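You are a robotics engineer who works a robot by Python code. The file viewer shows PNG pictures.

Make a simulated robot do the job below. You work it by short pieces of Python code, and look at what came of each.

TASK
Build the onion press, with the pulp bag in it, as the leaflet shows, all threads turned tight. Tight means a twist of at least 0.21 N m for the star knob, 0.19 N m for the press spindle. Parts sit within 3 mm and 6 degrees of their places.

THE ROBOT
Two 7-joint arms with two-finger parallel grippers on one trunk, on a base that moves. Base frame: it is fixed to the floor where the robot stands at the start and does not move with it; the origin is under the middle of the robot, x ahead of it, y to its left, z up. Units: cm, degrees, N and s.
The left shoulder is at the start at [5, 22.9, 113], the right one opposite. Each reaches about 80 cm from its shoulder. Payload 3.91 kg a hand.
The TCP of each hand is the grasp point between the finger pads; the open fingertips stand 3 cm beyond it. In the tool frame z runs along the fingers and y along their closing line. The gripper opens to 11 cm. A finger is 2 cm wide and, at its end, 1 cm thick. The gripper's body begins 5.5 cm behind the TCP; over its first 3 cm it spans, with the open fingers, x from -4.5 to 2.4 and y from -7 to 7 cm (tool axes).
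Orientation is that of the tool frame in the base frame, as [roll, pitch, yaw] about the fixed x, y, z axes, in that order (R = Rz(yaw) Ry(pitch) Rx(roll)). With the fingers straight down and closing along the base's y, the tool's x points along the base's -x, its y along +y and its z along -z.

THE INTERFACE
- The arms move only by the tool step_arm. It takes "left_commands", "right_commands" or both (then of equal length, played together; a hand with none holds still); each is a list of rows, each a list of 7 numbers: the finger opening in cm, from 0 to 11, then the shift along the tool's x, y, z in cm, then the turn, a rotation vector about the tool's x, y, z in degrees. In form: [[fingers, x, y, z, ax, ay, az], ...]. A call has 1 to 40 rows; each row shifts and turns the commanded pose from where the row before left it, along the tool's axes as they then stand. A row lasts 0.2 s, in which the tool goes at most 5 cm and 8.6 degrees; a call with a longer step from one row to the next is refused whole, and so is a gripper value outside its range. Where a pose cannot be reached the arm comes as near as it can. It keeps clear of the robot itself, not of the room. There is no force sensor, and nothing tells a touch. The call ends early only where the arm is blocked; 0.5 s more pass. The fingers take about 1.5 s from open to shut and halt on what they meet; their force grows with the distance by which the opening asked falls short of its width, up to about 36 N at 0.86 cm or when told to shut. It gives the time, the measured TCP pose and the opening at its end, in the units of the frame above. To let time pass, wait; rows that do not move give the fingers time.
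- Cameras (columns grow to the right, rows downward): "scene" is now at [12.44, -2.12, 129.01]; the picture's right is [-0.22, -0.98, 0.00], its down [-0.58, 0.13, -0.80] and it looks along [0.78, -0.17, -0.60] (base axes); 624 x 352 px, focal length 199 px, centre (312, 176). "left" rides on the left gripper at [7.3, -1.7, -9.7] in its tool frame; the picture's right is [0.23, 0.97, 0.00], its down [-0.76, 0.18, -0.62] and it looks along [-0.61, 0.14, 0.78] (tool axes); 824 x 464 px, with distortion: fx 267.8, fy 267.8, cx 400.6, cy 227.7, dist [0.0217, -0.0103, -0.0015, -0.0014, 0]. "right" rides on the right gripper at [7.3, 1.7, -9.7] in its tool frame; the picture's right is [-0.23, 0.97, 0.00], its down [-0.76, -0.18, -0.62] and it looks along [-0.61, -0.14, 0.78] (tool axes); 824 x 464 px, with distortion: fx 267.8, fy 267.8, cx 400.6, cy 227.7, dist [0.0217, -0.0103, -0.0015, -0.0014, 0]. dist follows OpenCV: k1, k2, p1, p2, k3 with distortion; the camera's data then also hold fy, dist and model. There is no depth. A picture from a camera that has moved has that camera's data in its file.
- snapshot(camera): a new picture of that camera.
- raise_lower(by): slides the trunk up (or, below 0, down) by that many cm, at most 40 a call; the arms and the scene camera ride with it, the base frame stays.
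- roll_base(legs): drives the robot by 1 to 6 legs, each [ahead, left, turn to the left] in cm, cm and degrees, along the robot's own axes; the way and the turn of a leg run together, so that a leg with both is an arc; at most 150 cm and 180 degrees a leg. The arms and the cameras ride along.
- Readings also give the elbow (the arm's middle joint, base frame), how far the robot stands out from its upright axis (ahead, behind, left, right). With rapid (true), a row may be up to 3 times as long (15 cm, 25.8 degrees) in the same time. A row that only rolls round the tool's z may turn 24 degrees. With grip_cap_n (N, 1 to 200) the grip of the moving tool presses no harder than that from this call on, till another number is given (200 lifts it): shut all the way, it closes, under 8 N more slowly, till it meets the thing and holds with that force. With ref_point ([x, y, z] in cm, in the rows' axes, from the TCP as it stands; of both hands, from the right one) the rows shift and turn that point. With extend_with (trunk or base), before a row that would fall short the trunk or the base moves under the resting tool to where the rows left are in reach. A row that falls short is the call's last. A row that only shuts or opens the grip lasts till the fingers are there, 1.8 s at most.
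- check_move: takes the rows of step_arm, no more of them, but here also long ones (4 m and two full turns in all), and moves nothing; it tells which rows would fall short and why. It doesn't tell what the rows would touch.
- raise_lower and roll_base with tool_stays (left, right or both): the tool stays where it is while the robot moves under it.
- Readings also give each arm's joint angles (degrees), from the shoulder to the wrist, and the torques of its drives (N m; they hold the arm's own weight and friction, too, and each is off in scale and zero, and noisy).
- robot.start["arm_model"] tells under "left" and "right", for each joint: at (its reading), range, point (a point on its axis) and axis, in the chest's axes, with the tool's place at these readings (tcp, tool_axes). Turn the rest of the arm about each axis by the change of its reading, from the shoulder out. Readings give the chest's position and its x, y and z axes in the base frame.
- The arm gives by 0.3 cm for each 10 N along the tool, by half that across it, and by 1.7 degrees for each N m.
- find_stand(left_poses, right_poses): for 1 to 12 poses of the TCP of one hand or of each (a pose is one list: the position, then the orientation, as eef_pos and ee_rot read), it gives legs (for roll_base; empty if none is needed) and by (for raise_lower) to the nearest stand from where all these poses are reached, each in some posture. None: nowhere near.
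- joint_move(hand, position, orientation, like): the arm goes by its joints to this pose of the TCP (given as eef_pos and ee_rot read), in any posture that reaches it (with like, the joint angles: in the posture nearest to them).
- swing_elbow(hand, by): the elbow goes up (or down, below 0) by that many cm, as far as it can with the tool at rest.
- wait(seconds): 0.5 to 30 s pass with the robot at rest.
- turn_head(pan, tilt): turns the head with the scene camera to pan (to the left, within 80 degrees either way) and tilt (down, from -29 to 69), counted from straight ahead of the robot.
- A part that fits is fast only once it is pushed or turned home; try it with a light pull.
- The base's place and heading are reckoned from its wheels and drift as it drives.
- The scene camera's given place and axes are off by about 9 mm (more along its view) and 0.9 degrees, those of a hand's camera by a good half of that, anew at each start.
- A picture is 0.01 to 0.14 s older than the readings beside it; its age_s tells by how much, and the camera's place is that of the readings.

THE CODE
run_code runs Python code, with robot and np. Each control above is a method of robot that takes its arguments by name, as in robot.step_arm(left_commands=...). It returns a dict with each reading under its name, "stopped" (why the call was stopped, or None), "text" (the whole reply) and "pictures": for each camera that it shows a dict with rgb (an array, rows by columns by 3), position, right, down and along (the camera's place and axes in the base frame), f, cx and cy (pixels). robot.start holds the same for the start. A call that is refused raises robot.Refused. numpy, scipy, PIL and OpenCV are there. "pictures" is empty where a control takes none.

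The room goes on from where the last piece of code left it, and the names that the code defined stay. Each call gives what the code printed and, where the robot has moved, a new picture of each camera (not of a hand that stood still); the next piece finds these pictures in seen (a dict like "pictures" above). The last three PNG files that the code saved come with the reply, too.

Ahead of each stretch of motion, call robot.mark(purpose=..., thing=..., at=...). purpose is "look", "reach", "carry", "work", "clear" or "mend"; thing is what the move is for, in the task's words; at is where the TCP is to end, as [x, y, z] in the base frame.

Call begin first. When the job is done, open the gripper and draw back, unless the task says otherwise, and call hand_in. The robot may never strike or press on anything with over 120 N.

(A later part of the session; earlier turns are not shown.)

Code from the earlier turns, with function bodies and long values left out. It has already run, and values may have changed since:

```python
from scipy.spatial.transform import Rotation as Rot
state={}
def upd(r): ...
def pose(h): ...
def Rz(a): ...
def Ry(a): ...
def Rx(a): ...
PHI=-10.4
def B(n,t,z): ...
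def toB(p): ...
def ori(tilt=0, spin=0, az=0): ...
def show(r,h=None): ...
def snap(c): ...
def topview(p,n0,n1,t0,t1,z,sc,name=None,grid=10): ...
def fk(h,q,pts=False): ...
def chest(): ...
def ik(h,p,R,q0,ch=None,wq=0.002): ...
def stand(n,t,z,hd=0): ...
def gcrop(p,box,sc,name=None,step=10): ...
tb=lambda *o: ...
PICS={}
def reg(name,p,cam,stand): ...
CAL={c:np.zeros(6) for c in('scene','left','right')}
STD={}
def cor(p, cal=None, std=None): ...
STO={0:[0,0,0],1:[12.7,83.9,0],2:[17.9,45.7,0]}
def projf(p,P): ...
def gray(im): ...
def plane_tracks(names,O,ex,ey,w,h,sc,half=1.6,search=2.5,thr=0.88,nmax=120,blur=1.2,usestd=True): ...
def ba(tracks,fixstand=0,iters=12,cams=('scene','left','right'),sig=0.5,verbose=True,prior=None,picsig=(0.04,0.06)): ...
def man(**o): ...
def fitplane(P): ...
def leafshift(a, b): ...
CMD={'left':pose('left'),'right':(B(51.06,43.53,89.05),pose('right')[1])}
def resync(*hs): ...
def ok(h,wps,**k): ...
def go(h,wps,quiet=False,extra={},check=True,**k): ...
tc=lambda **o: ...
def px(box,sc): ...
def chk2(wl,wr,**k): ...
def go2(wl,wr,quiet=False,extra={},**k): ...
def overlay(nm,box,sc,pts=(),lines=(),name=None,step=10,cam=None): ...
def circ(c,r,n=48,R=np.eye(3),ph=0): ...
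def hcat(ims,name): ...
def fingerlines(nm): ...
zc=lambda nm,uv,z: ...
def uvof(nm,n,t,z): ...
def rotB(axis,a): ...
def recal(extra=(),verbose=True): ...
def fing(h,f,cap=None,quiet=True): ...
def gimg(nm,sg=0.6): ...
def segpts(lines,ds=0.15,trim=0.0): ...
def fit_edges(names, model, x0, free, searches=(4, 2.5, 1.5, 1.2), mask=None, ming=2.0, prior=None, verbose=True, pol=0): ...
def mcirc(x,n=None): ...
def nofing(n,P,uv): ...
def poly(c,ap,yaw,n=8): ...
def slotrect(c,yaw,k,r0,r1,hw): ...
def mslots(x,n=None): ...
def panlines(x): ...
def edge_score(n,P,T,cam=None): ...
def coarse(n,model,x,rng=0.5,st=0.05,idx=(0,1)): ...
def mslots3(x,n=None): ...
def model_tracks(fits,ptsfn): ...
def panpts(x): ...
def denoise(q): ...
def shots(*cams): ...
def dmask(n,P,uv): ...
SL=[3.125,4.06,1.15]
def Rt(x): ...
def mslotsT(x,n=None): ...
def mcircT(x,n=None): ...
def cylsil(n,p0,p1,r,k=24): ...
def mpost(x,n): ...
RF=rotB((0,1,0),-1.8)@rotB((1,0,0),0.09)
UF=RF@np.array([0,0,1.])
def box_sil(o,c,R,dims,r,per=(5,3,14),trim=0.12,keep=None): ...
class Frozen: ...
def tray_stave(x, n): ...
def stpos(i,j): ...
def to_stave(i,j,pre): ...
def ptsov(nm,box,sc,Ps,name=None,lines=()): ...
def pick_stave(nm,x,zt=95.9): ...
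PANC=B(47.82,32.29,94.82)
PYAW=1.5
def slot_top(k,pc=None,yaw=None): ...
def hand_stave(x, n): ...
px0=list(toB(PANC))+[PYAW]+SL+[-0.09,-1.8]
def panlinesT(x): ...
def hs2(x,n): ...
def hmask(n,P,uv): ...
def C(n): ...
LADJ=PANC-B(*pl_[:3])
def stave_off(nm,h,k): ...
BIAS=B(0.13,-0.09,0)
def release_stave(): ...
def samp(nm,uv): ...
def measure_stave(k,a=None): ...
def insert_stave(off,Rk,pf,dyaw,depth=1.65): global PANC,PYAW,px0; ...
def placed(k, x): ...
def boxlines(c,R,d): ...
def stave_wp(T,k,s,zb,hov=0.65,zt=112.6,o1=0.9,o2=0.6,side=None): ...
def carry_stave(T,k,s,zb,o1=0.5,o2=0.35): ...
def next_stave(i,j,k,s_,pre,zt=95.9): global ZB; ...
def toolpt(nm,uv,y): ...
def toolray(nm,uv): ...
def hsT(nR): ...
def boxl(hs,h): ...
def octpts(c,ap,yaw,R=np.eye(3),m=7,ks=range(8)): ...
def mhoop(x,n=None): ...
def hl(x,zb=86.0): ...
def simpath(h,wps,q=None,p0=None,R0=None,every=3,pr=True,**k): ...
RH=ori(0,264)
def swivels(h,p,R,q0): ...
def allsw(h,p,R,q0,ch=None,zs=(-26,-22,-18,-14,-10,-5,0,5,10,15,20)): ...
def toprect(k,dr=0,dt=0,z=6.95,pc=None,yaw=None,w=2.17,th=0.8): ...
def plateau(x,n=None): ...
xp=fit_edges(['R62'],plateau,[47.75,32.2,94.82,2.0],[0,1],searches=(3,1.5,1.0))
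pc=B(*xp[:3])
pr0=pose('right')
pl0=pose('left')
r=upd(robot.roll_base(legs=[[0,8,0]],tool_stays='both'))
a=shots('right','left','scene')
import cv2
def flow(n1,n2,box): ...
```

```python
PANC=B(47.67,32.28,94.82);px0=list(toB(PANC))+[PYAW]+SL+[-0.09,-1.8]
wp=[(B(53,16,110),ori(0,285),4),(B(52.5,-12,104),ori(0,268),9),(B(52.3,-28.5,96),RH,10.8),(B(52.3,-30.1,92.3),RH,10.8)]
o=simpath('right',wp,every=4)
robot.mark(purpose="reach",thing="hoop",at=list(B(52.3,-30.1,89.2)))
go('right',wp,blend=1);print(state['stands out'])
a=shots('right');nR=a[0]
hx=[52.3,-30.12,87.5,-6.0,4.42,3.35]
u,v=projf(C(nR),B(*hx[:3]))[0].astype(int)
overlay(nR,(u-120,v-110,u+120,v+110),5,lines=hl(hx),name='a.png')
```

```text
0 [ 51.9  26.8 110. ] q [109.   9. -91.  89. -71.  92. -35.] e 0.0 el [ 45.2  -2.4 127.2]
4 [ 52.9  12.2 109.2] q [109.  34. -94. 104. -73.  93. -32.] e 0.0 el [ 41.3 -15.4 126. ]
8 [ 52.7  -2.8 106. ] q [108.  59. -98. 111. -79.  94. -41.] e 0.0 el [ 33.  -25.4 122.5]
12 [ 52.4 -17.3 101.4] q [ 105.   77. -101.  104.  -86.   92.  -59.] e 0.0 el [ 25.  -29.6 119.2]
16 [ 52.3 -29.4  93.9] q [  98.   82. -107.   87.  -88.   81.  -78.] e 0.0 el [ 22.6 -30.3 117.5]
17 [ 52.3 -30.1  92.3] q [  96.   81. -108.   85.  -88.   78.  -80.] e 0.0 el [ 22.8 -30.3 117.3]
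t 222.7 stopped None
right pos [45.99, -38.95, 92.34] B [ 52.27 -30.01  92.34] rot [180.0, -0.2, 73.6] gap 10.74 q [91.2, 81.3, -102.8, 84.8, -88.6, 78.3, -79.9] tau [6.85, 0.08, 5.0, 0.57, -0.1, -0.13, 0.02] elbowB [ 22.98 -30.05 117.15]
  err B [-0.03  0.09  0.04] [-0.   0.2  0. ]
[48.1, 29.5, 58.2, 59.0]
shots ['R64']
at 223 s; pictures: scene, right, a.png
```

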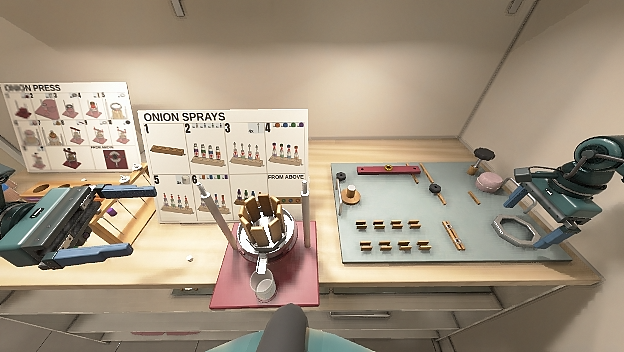

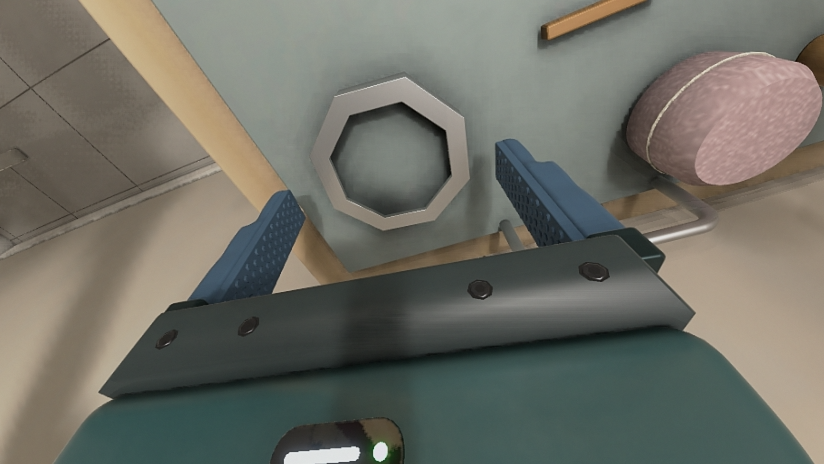

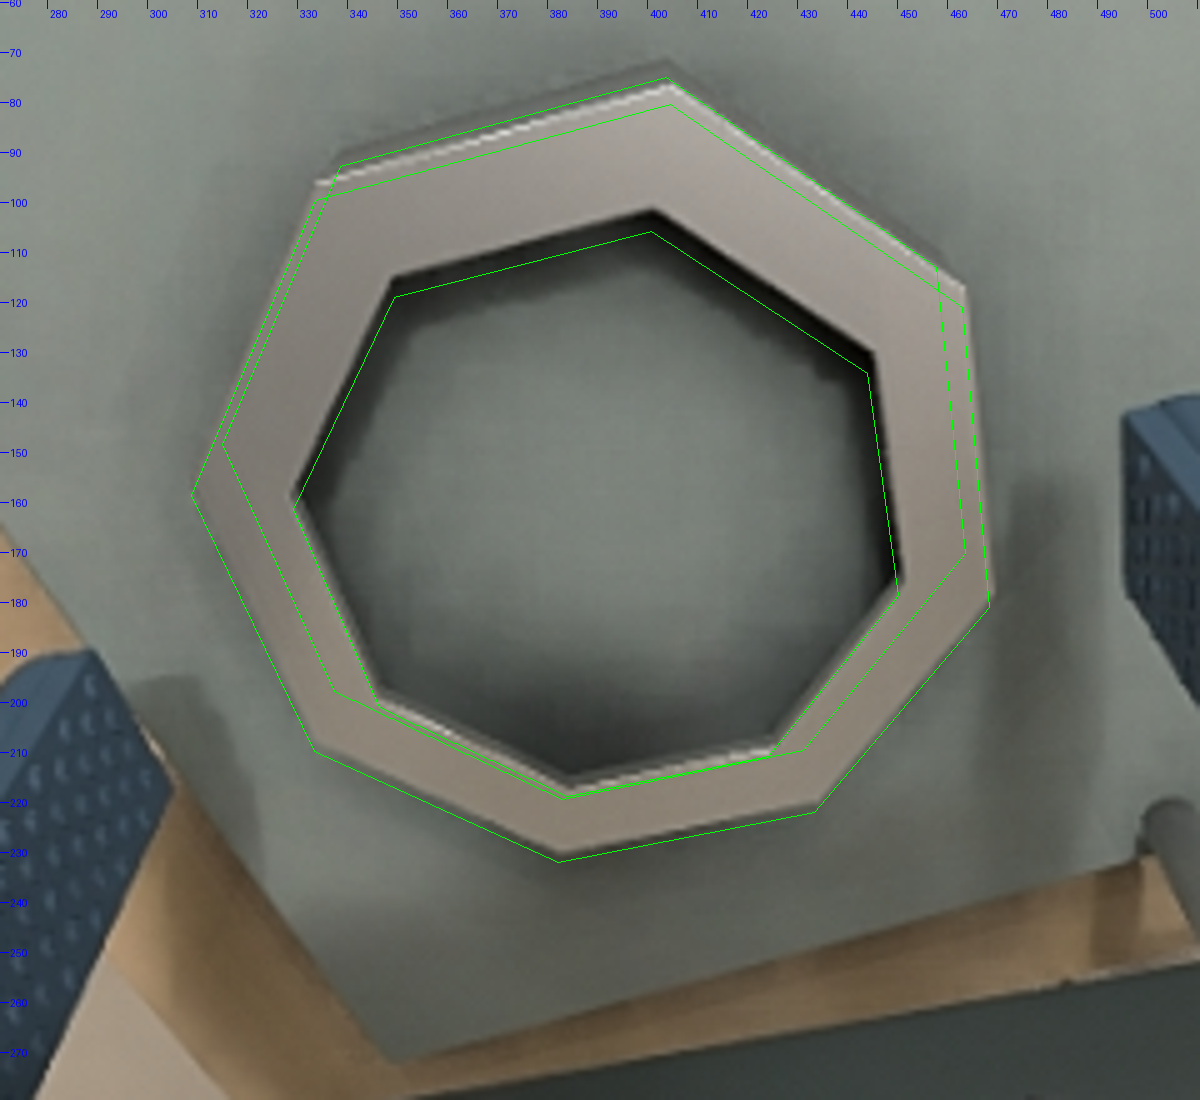

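```python
def mh2(x,n):
    y=list(x[:6])
    if n=='R23': y[0]+=x[6];y[1]+=x[7];y[3]+=x[8]
    return mhoop(y)
mk23=lambda n,P,uv:~((uv[:,1]>172)&(uv[:,0]<490+(uv[:,1]-168)*0.62)) if n=='R23' else np.ones(len(P),bool)
x=fit_edges(['R64','R23'],mh2,[52.33,-29.92,87.5,-6.0,4.42,3.35,0,-0.2,0],list(range(9)),searches=(2,1.5,1.0),mask=mk23)
hx=fit_edges(['R64'],mhoop,[x[0],x[1],87.5,x[3],4.42,3.35],[0,1,3,4,5],searches=(1.5,1.0))
overlay('R64',(290,55,490,245),5,lines=hl(hx),name='a.png')
gcrop(PICS['R64'],(610,20,824,210),5,'b.png')
```

```text
[ 52.4  -29.94  87.53  -5.92   4.41   3.37  -0.09  -0.17  -0.06] {'R64': (112, 0.15), 'R23': (87, 0.14)}
[ 52.4  -29.96  87.5   -5.92   4.41   3.38] {'R64': (112, 0.17)}
at 223 s; pictures: a.png, b.png
```

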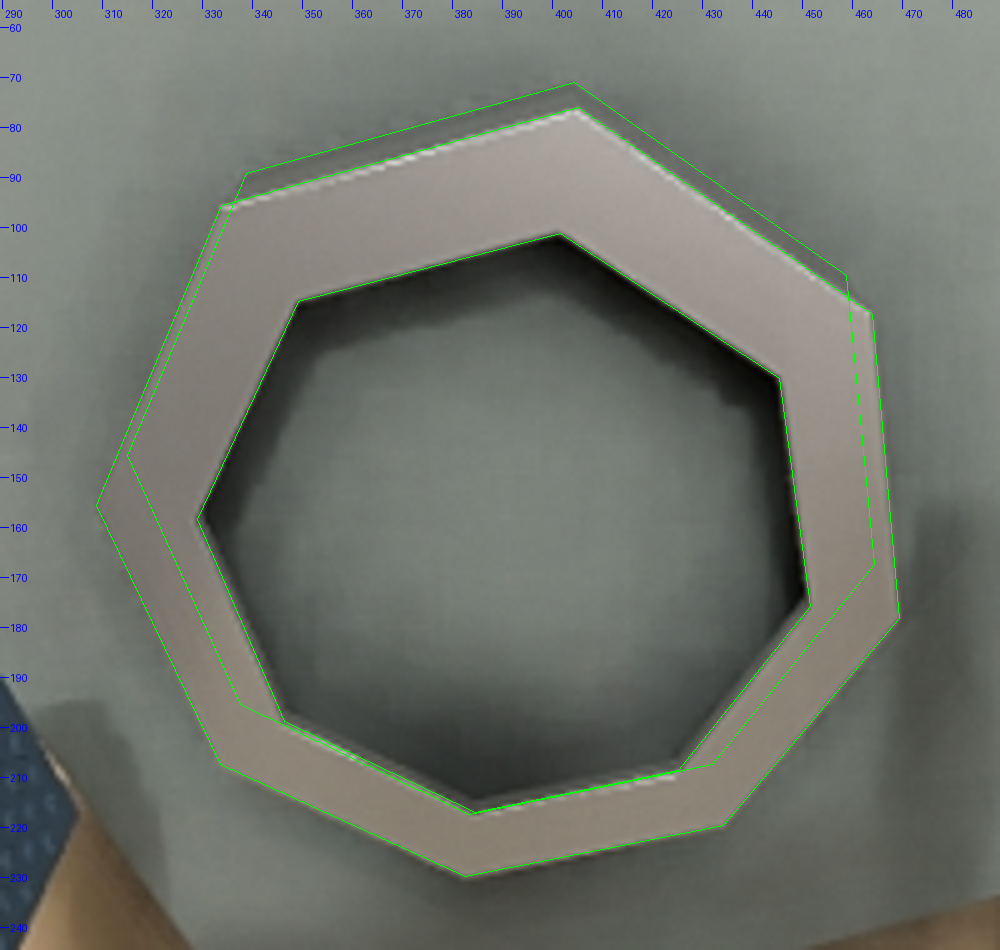

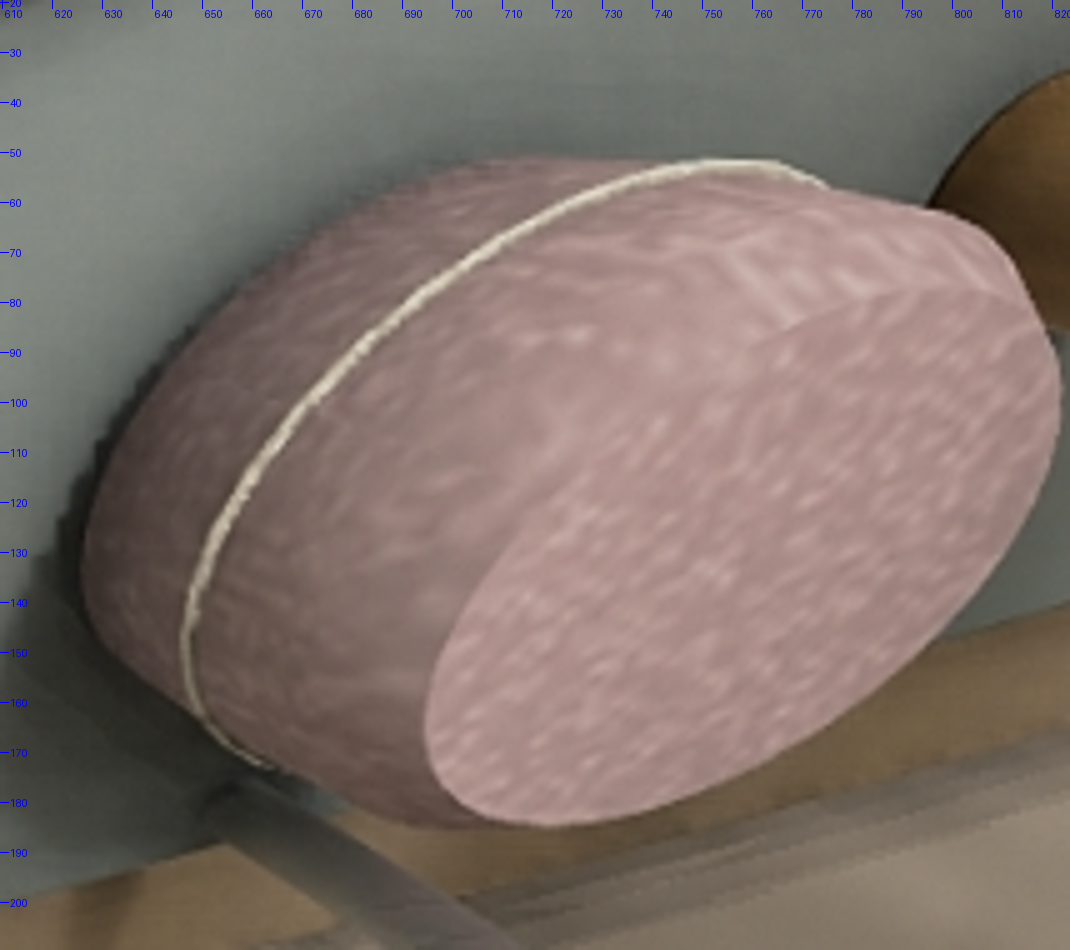

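```python
RH=ori(0,264.1);T=B(52.42,-30.02,89.2)
go('right',[(T,RH,9.9)],v=1.5)
r=fing('right',0,cap=25)
a=shots('right');nR=a[0]
hx2=fit_edges([nR],mhoop,coarse(nR,mhoop,hx,0.3),[0,1,3],searches=(1.5,1.0),mask=lambda n,P,uv:uv[:,1]<262-(uv[:,0]-412)*0.165-5)
p_,R_=PICS[nR]['tcp'];print(toB(p_),R_.T@(B(*hx2[:3])-p_))
overlay(nR,(270,80,530,300),4,lines=hl(hx2),name='a.png')
```

```text
t 224.4 stopped None
right pos [46.17, -39.03, 89.29] B [ 52.46 -30.05  89.29] rot [-179.9, -0.1, 73.6] gap 9.85 q [87.2, 79.7, -104.1, 83.2, -88.3, 73.2, -80.0] tau [7.11, 0.6, 4.91, 0.29, -0.1, -0.08, -0.03] elbowB [ 23.45 -30.12 116.88]
  err B [ 0.04 -0.03  0.09] [0.1 0.1 0.1]
gap 8.69 t 225.1 None
shots ['R65']
[ 52.49 -30.05  87.5   -6.01   4.41   3.38] {'R65': (79, 0.28)}
[ 52.48 -30.    89.3 ] [-0.05  0.01  1.79]
at 225 s; pictures: scene, right, a.png
```

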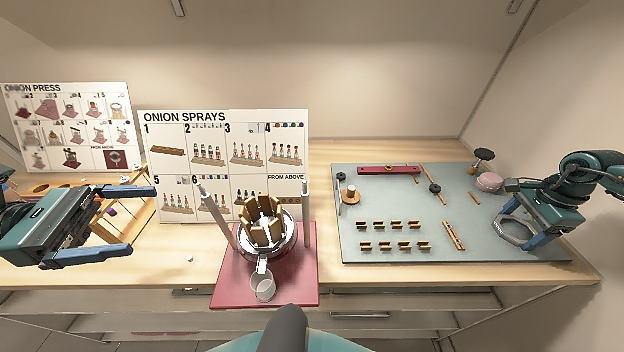

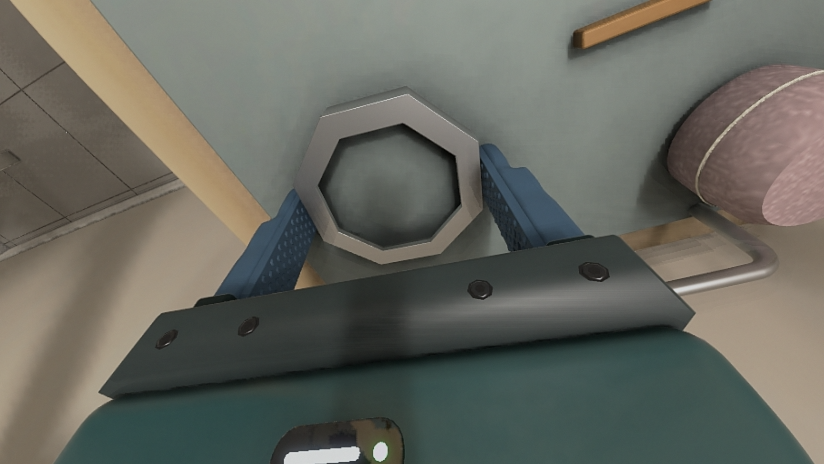

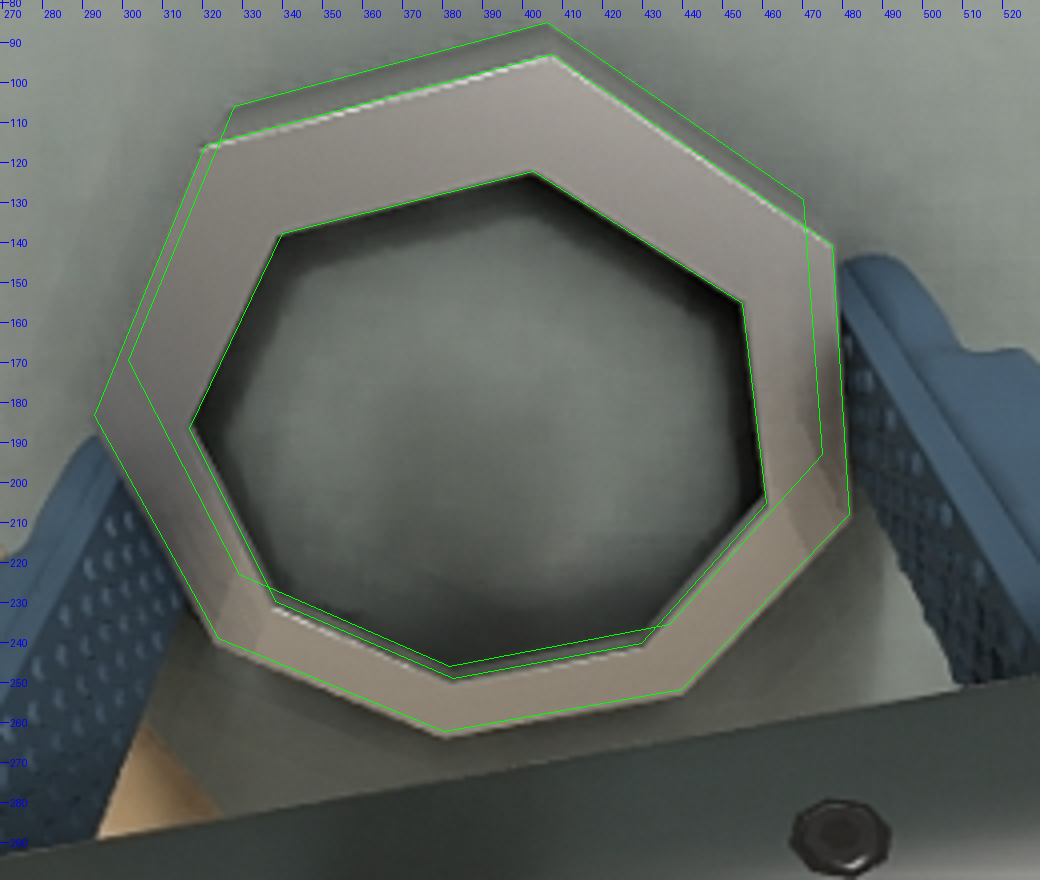

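```python
HZ=3.22
dF=RF@Rz(PHI+PYAW+202.5)@np.array([1,0,0.]);axF=np.cross(UF,dF)
def hoop_tcp(tilt,shift,depth,Cb=None,hoff=(-0.03,0.0)):
    Cb=(PANC+UF*6.98) if Cb is None else Cb
    Rt_=Rot.from_rotvec(axF*np.radians(tilt)).as_matrix();R=Rt_@RF@ori(0,270+PYAW)
    Pf=Cb+(4.47+shift)*dF-depth*UF;Hb=Pf-Rt_@(4.47*dF)
    return Hb-R@np.array([hoff[0],hoff[1],HZ]),R
ph,Rh=hoop_tcp(8,0.65,-0.7);ph=ph-BIAS;print(toB(ph),(Rh@np.array([0,0,1]))@dF)
wp=[(T+B(0,0,3),RH,0),(B(52.2,-24,102),RH,0),(B(50,3,115.5),ori(0,268),0),(B(47.3,22,116),ori(0,271),0),(B(toB(ph)[0],toB(ph)[1],115),RF@ori(0,272),0),(ph+UF*3,Rh,0),(ph,Rh,0)]
robot.mark(purpose="carry",thing="hoop",at=list(hoop_tcp(0,0,1.2)[0]))
go('right',wp,blend=1)
a=shots('right','left','scene');nR,nL,nS=a;PICS[nL]['adj']=LADJ
def hoopT(nR):
    def mod(x,n=None):
        p_,R_=PICS[nR]['tcp'];R=R_@Ry(x[3])@Rx(x[4])@Rz(x[5]-PHI);c=p_+R_@np.array(x[:3])
        P1,T1=octpts(c,4.41,0,R);P2,T2=octpts(c,3.37,0,R);return np.vstack([P1,P2]),np.vstack([T1,T2])
    return mod
def hooplines(nR,x):
    p_,R_=PICS[nR]['tcp'];R=R_@Ry(x[3])@Rx(x[4])@Rz(x[5]);c=p_+R_@np.array(x[:3]);k=1/np.cos(np.pi/8)
    return [circ(c,4.41*k,8,R,22.5),circ(c,3.37*k,8,R,22.5),circ(c+R[:,2]*1.5,4.41*k,8,R,22.5)]
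hh65=fit_edges(['R65'],hoopT('R65'),[-0.05,0,1.75,0,0,0],[0,1,2,3,4,5],searches=(1.5,1.0))
hh=fit_edges([nR],hoopT(nR),hh65,[0,1,2,3,4,5],searches=(1.5,1.0))
overlay(nR,(260,40,520,290),4.5,lines=hooplines(nR,hh)+panlinesT(px0)[8:]+[toprect(k,z=6.8) for k in range(8)],name='a.png')
overlay(nL,(340,40,480,190),7,lines=hooplines(nR,hh)+[toprect(k,z=6.8) for k in range(8)]+panlinesT(px0)[8:9],name='b.png')
```

```text
[ 46.14  31.91 106.27] -0.13917310096006558
t 230.1 stopped None
right pos [51.24, 23.07, 106.26] B [ 46.23  31.94 106.26] rot [170.9, -2.9, 81.8] gap 8.68 q [109.8, 2.3, -94.6, 101.1, -80.7, 80.8, 6.8] tau [10.8, 3.0, 5.41, -1.07, -0.26, -0.08, -0.03] elbowB [ 45.02   0.91 128.14]
  err B [ 0.09  0.03 -0.01] [ 0.1  -0.18  0.05]
shots ['R66', 'L66', 'S66']
[-0.01  0.01  1.66 -0.47 -0.01 -0.01] {'R65': (108, 0.15)}
[-0.01  0.02  1.65 -0.33 -0.16 -0.09] {'R66': (107, 0.16)}
at 230 s; pictures: scene, right, a.png, b.png
```

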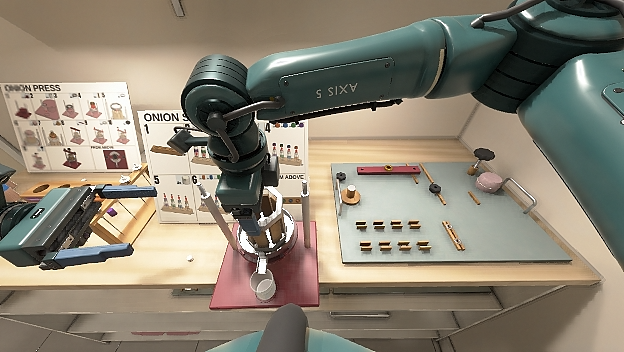

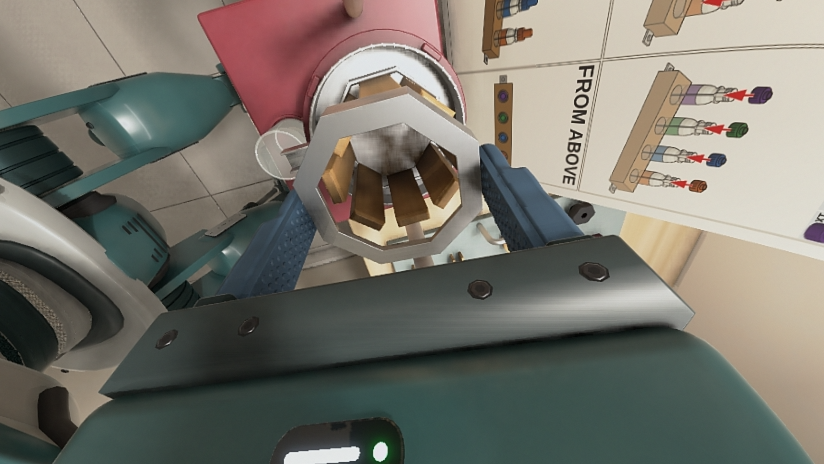

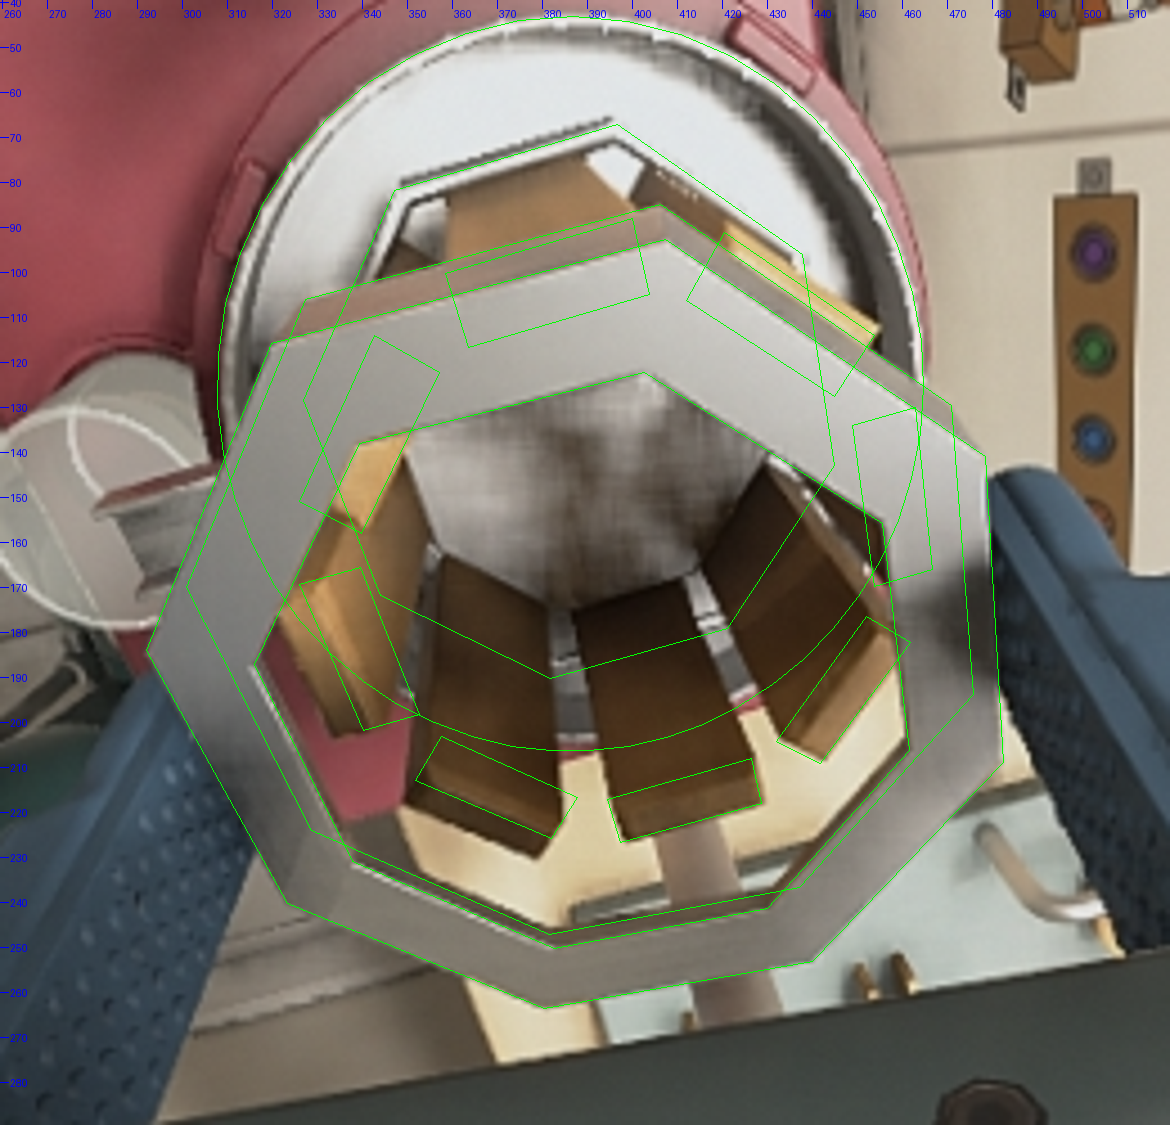

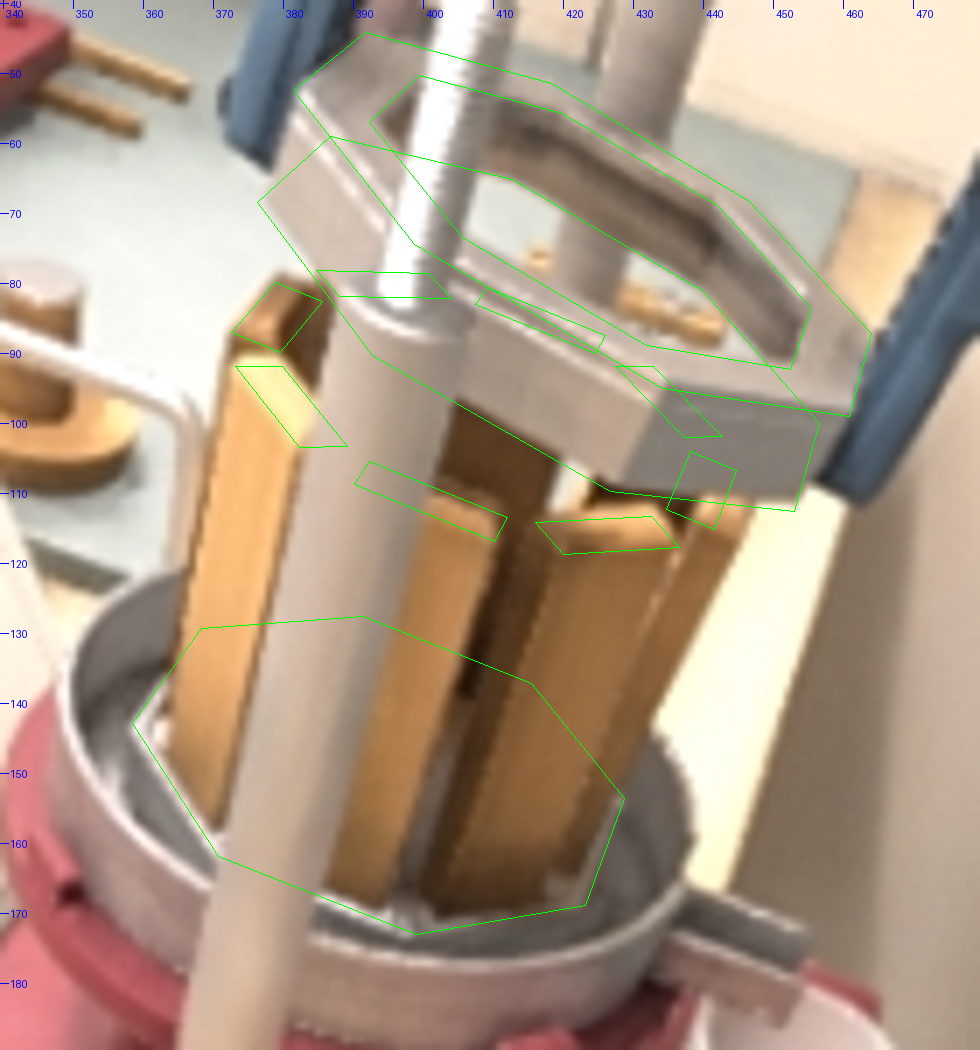

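```python
HZ=3.16
p_,R_=PICS[nR]['tcp'];eb=p_-CMD['right'][0];print(toB(eb))
bias=(eb*0.6+BIAS*0.4);bias[2]=0
ho=(0.0,0.02)
def hp(t,s,d): p,R=hoop_tcp(t,s,d,hoff=ho);return (p-bias,R,0)
robot.mark(purpose="work",thing="hoop",at=list(hp(0,0,1.2)[0]))
go('right',[hp(8,0.65,0.55)],v=0.6)
go('right',[hp(8,0.05,0.55)],v=0.25,quiet=True)
a=shots('right','left');nR,nL=a;PICS[nL]['adj']=LADJ
print(toB(pose('right')[0]-CMD['right'][0]))
hh=fit_edges([nR],hoopT(nR),hh,[0,1,2,3,4,5],searches=(1.5,1.0))
overlay(nR,(260,40,520,290),4.5,lines=[toprect(k,z=6.8) for k in range(8)],name='a.png')
gcrop(PICS[nL],(340,40,480,190),7,'b.png')
```

```text
[ 0.15  0.08 -0.08]
t 231.2 stopped None
right pos [51.31, 22.93, 105.16] B [ 46.33  31.82 105.16] rot [170.9, -2.9, 81.8] gap 8.68 q [108.7, 2.4, -95.8, 101.6, -82.0, 79.8, 7.2] tau [10.73, 2.44, 5.19, -1.51, -0.31, -0.15, -0.1] elbowB [ 45.34   0.82 127.34]
  err B [0.17 0.03 0.2 ] [ 0.1  -0.18  0.05]
shots ['R67', 'L67']
[0.17 0.13 0.01]
[-0.01  0.02  1.66 -0.36  0.01 -0.13] {'R67': (110, 0.14)}
at 232 s; pictures: scene, right, a.png, b.png
```

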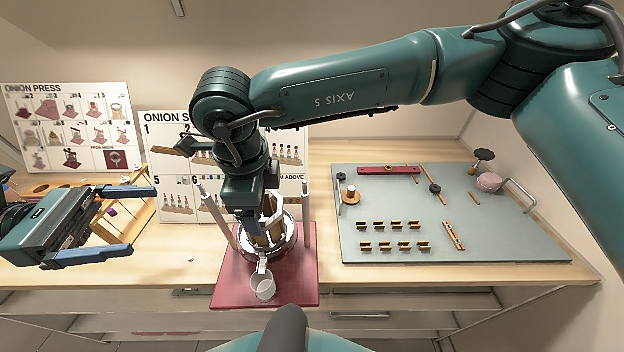

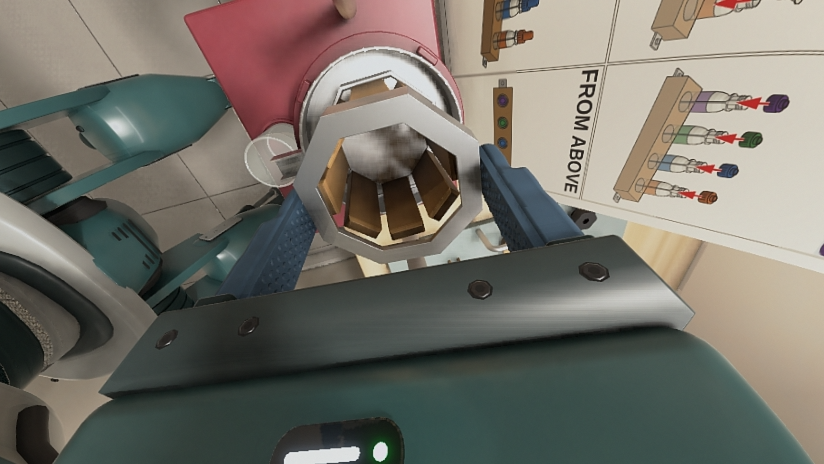

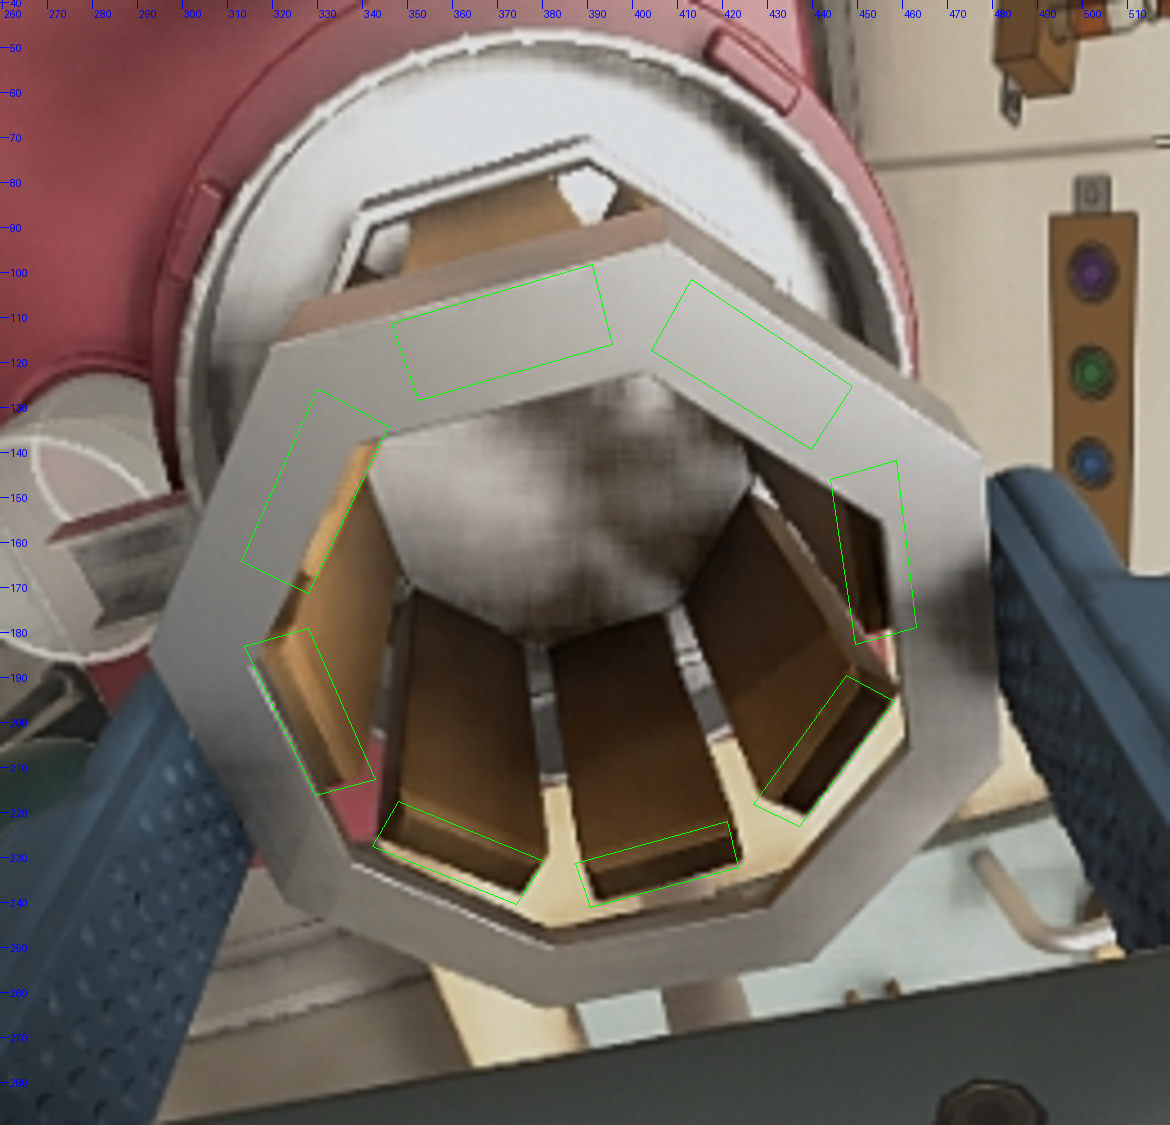

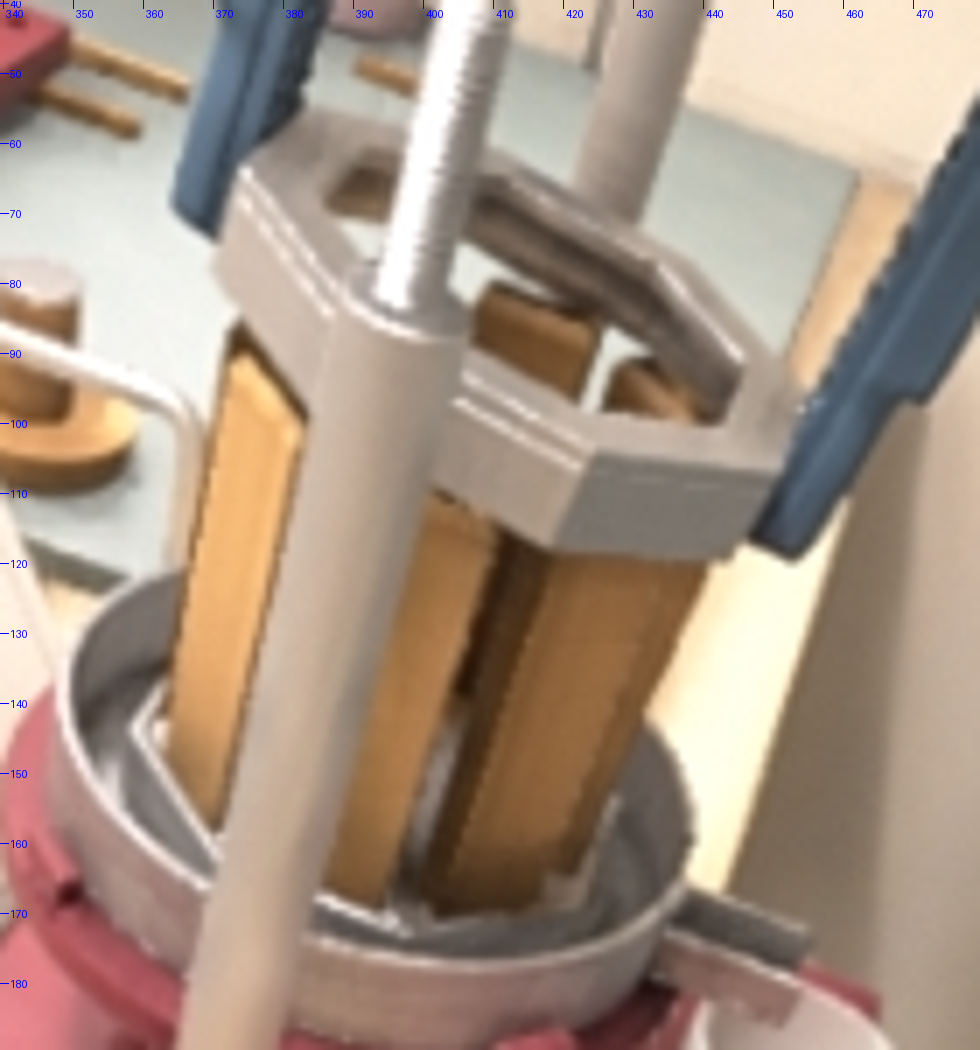

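```python
go('right',[hp(4,0.02,0.55),hp(0,0.0,0.6)],v=0.4,w=2.5)
e1=(pose('right')[0]-CMD['right'][0])[2];er=Rot.from_matrix(CMD['right'][1].T@pose('right')[1]).as_rotvec(degrees=True)
if e1<0.25 and np.abs(er).max()<0.7: go('right',[hp(0,0,1.4)],v=0.35)
a=shots('right','left');nR,nL=a;PICS[nL]['adj']=LADJ
hh=fit_edges([nR],hoopT(nR),hh,[0,1,2,3,4,5],searches=(1.5,1.0))
p_,R_=PICS[nR]['tcp'];ht=p_+R_@hh[:3];print('hoop top above octagon',RF.T@(ht-PANC))
overlay(nR,(260,40,520,290),4.5,lines=[toprect(k,z=6.8) for k in range(8)],name='a.png')
gcrop(PICS[nL],(340,40,480,190),7,'b.png')
```

```text
t 233.6 stopped None
right pos [52.39, 23.16, 104.37] B [ 47.35  32.24 104.37] rot [178.3, -0.1, 81.6] gap 8.68 q [105.9, 0.1, -95.4, 92.8, -76.0, 83.9, -0.1] tau [11.15, 1.67, 5.56, -1.08, -0.03, -0.02, -0.09] elbowB [ 45.7    2.28 126.19]
  err B [ 0.14 -0.02  0.02] [ 0.1   0.07 -0.01]
t 234.6 stopped None
right pos [52.38, 23.13, 103.72] B [ 47.34  32.21 103.72] rot [178.1, 0.0, 81.5] gap 8.68 q [105.3, 0.1, -96.1, 92.9, -76.8, 83.3, 0.0] tau [10.05, 0.8, 4.17, -0.6, -0.19, -0.19, 0.0] elbowB [ 45.8    2.44 125.66]
  err B [ 0.11 -0.05  0.16] [-0.1  -0.03  0.09]
shots ['R68', 'L68']
[-0.01  0.03  1.64  0.01  0.05 -0.24] {'R68': (103, 0.21)}
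hoop top above octagon [ 0.01 -0.05  7.29]
at 235 s; pictures: scene, right, a.png, b.png
```

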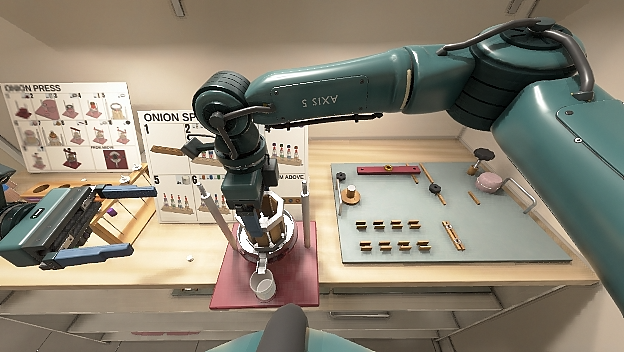

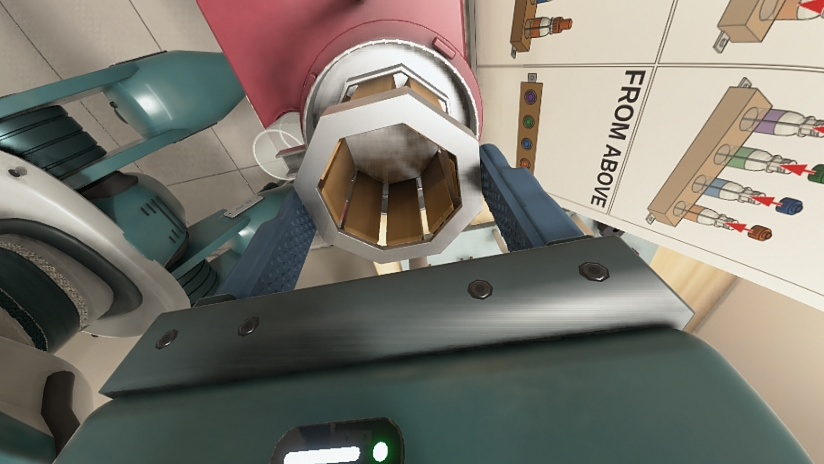

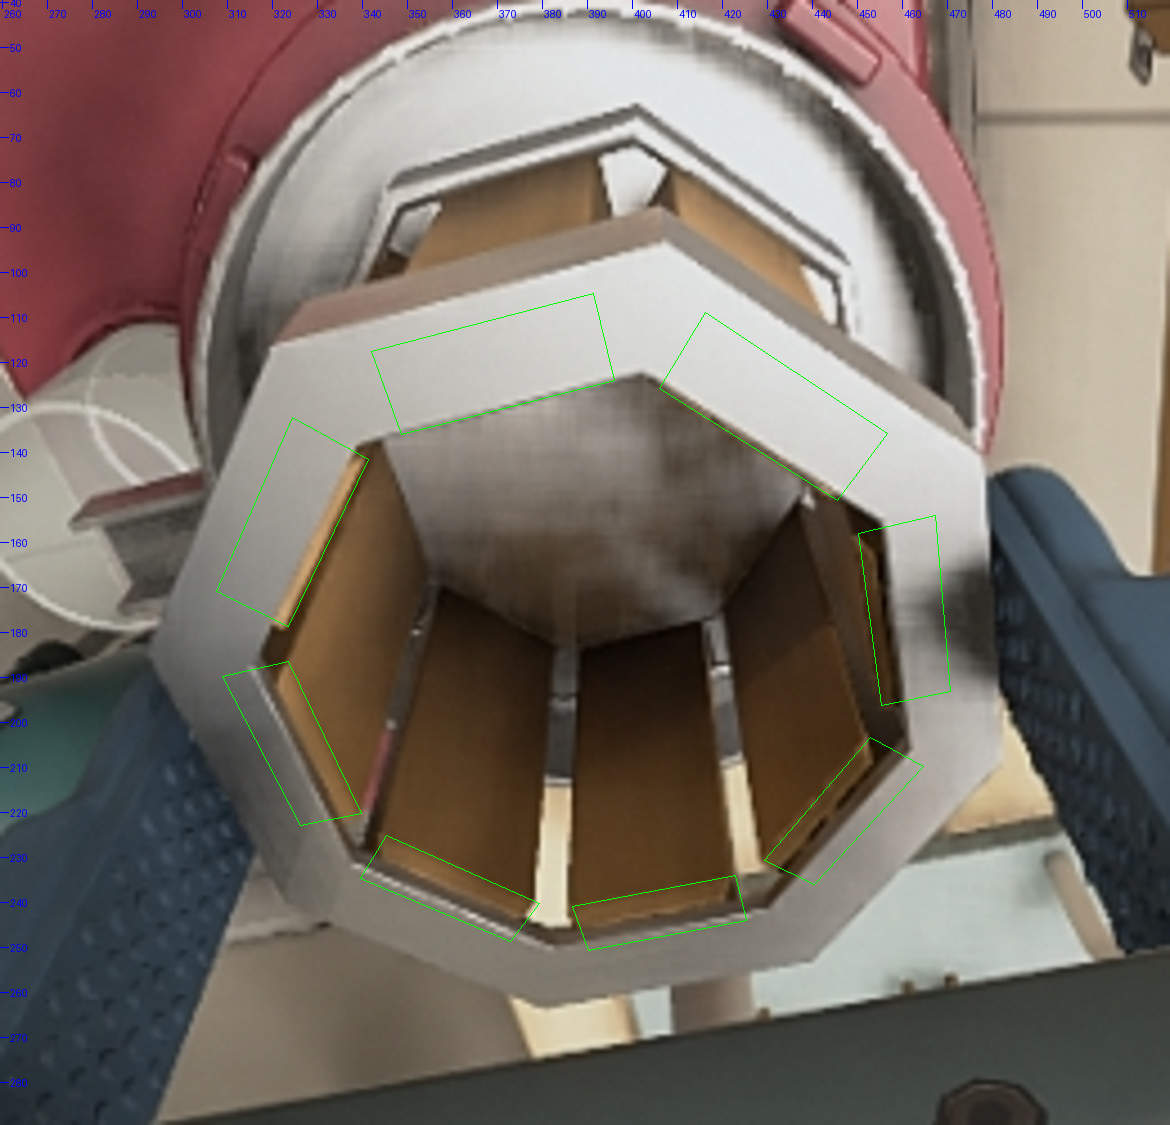

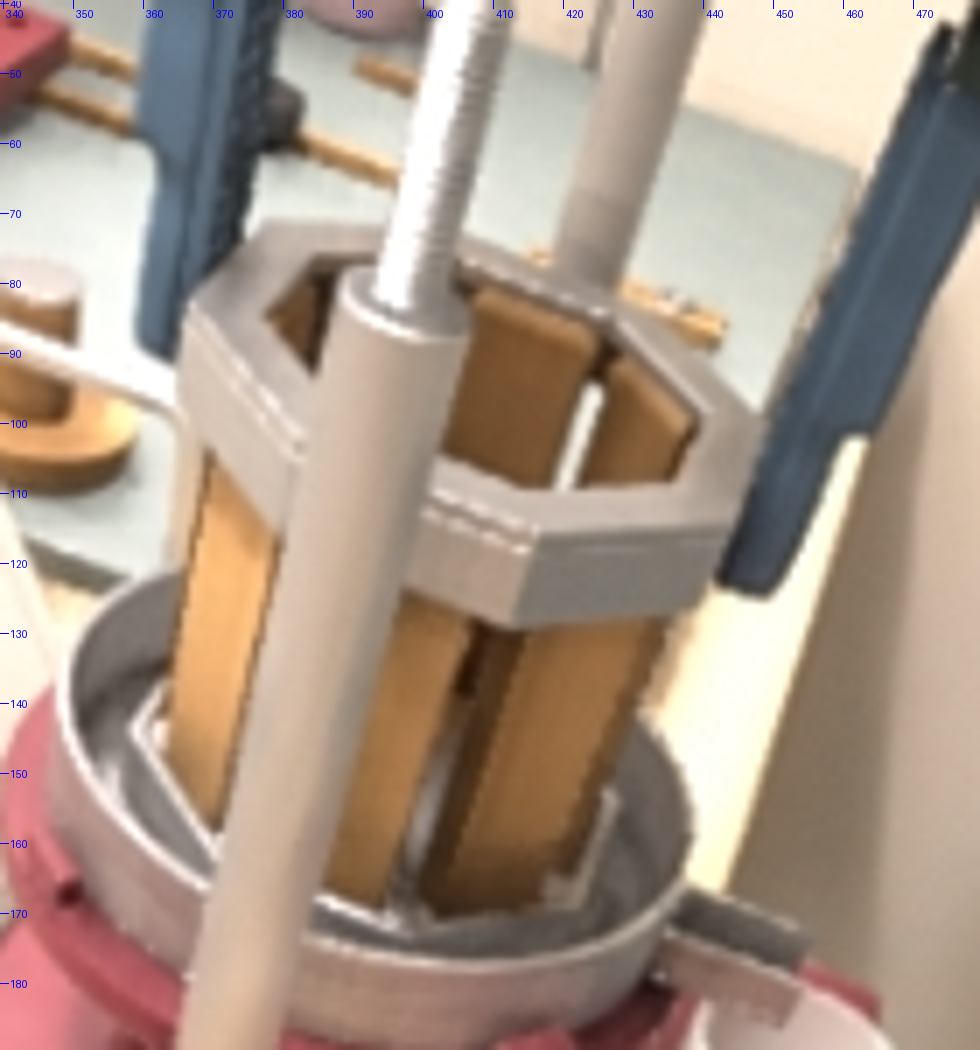

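```python
Bc=B(68.6,-33,89)
ims=[]
for nm in ['R23','R24','R25','R64','R65','L61']:
    c=C(nm);uv=projf(c,Bc)[0];print(nm,uv,toB(c['position']))
# top flat outline and string in R64
top64=[(694.7,165),(700,180),(720,184),(760,173),(800,143),(821,100),(812,81),(790,77),(762,87),(730,107),(703,141)]
str64=[(646.7,148),(651,128),(661,110),(678,90),(700,73),(725,59.5),(750,52.5),(770,54.5),(650,163),(660,172)]
def fitc(nm,uvs,z):
    P=np.array([zc(nm,uv,z)[:2] for uv in uvs]);A=np.c_[2*P,np.ones(len(P))];s=np.linalg.lstsq(A,(P**2).sum(1),rcond=None)[0];r=np.sqrt(s[2]+s[0]**2+s[1]**2)
    return s[:2].round(2),round(r,2),np.abs(np.linalg.norm(P-s[:2],axis=1)-r).max().round(2)
for z in (90,90.5,91,91.5): print('top',z,fitc('R64',top64,z))
for z in (87.5,88,88.5,89): print('str',z,fitc('R64',str64,z))
hcat([gcrop(PICS[n],tuple((lambda u,v:(u-r,v-r,u+r,v+r))(*projf(C(n),Bc)[0].astype(int))),600/(2*r)) for n,r in[('R23',70),('R24',110),('L61',20)]],'a.png')
```

```text
R23 [560.81  -6.89] [ 65.3  -18.94 119.76]
R24 [547.1  121.24] [ 76.01 -25.09 106.41]
R25 [600.09 149.73] [ 75.67 -24.91 101.12]
R64 [720.38 130.61] [ 55.05 -23.47 102.2 ]
R65 [785.12 158.07] [ 55.19 -23.45  99.1 ]
L61 [391.76  31.18] [ 42.37  61.84 115.02]
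top 90 (array([ 69.36, -33.17]), np.float64(2.54), np.float64(0.08))
top 90.5 (array([ 68.77, -32.77]), np.float64(2.43), np.float64(0.08))
top 91 (array([ 68.19, -32.38]), np.float64(2.33), np.float64(0.07))
top 91.5 (array([ 67.6 , -31.98]), np.float64(2.22), np.float64(0.07))
str 87.5 (array([ 69.52, -33.3 ]), np.float64(3.16), np.float64(0.04))
str 88 (array([ 69.03, -32.96]), np.float64(3.06), np.float64(0.04))
str 88.5 (array([ 68.54, -32.63]), np.float64(2.95), np.float64(0.04))
str 89 (array([ 68.04, -32.29]), np.float64(2.84), np.float64(0.04))
at 235 s; pictures: a.png
```

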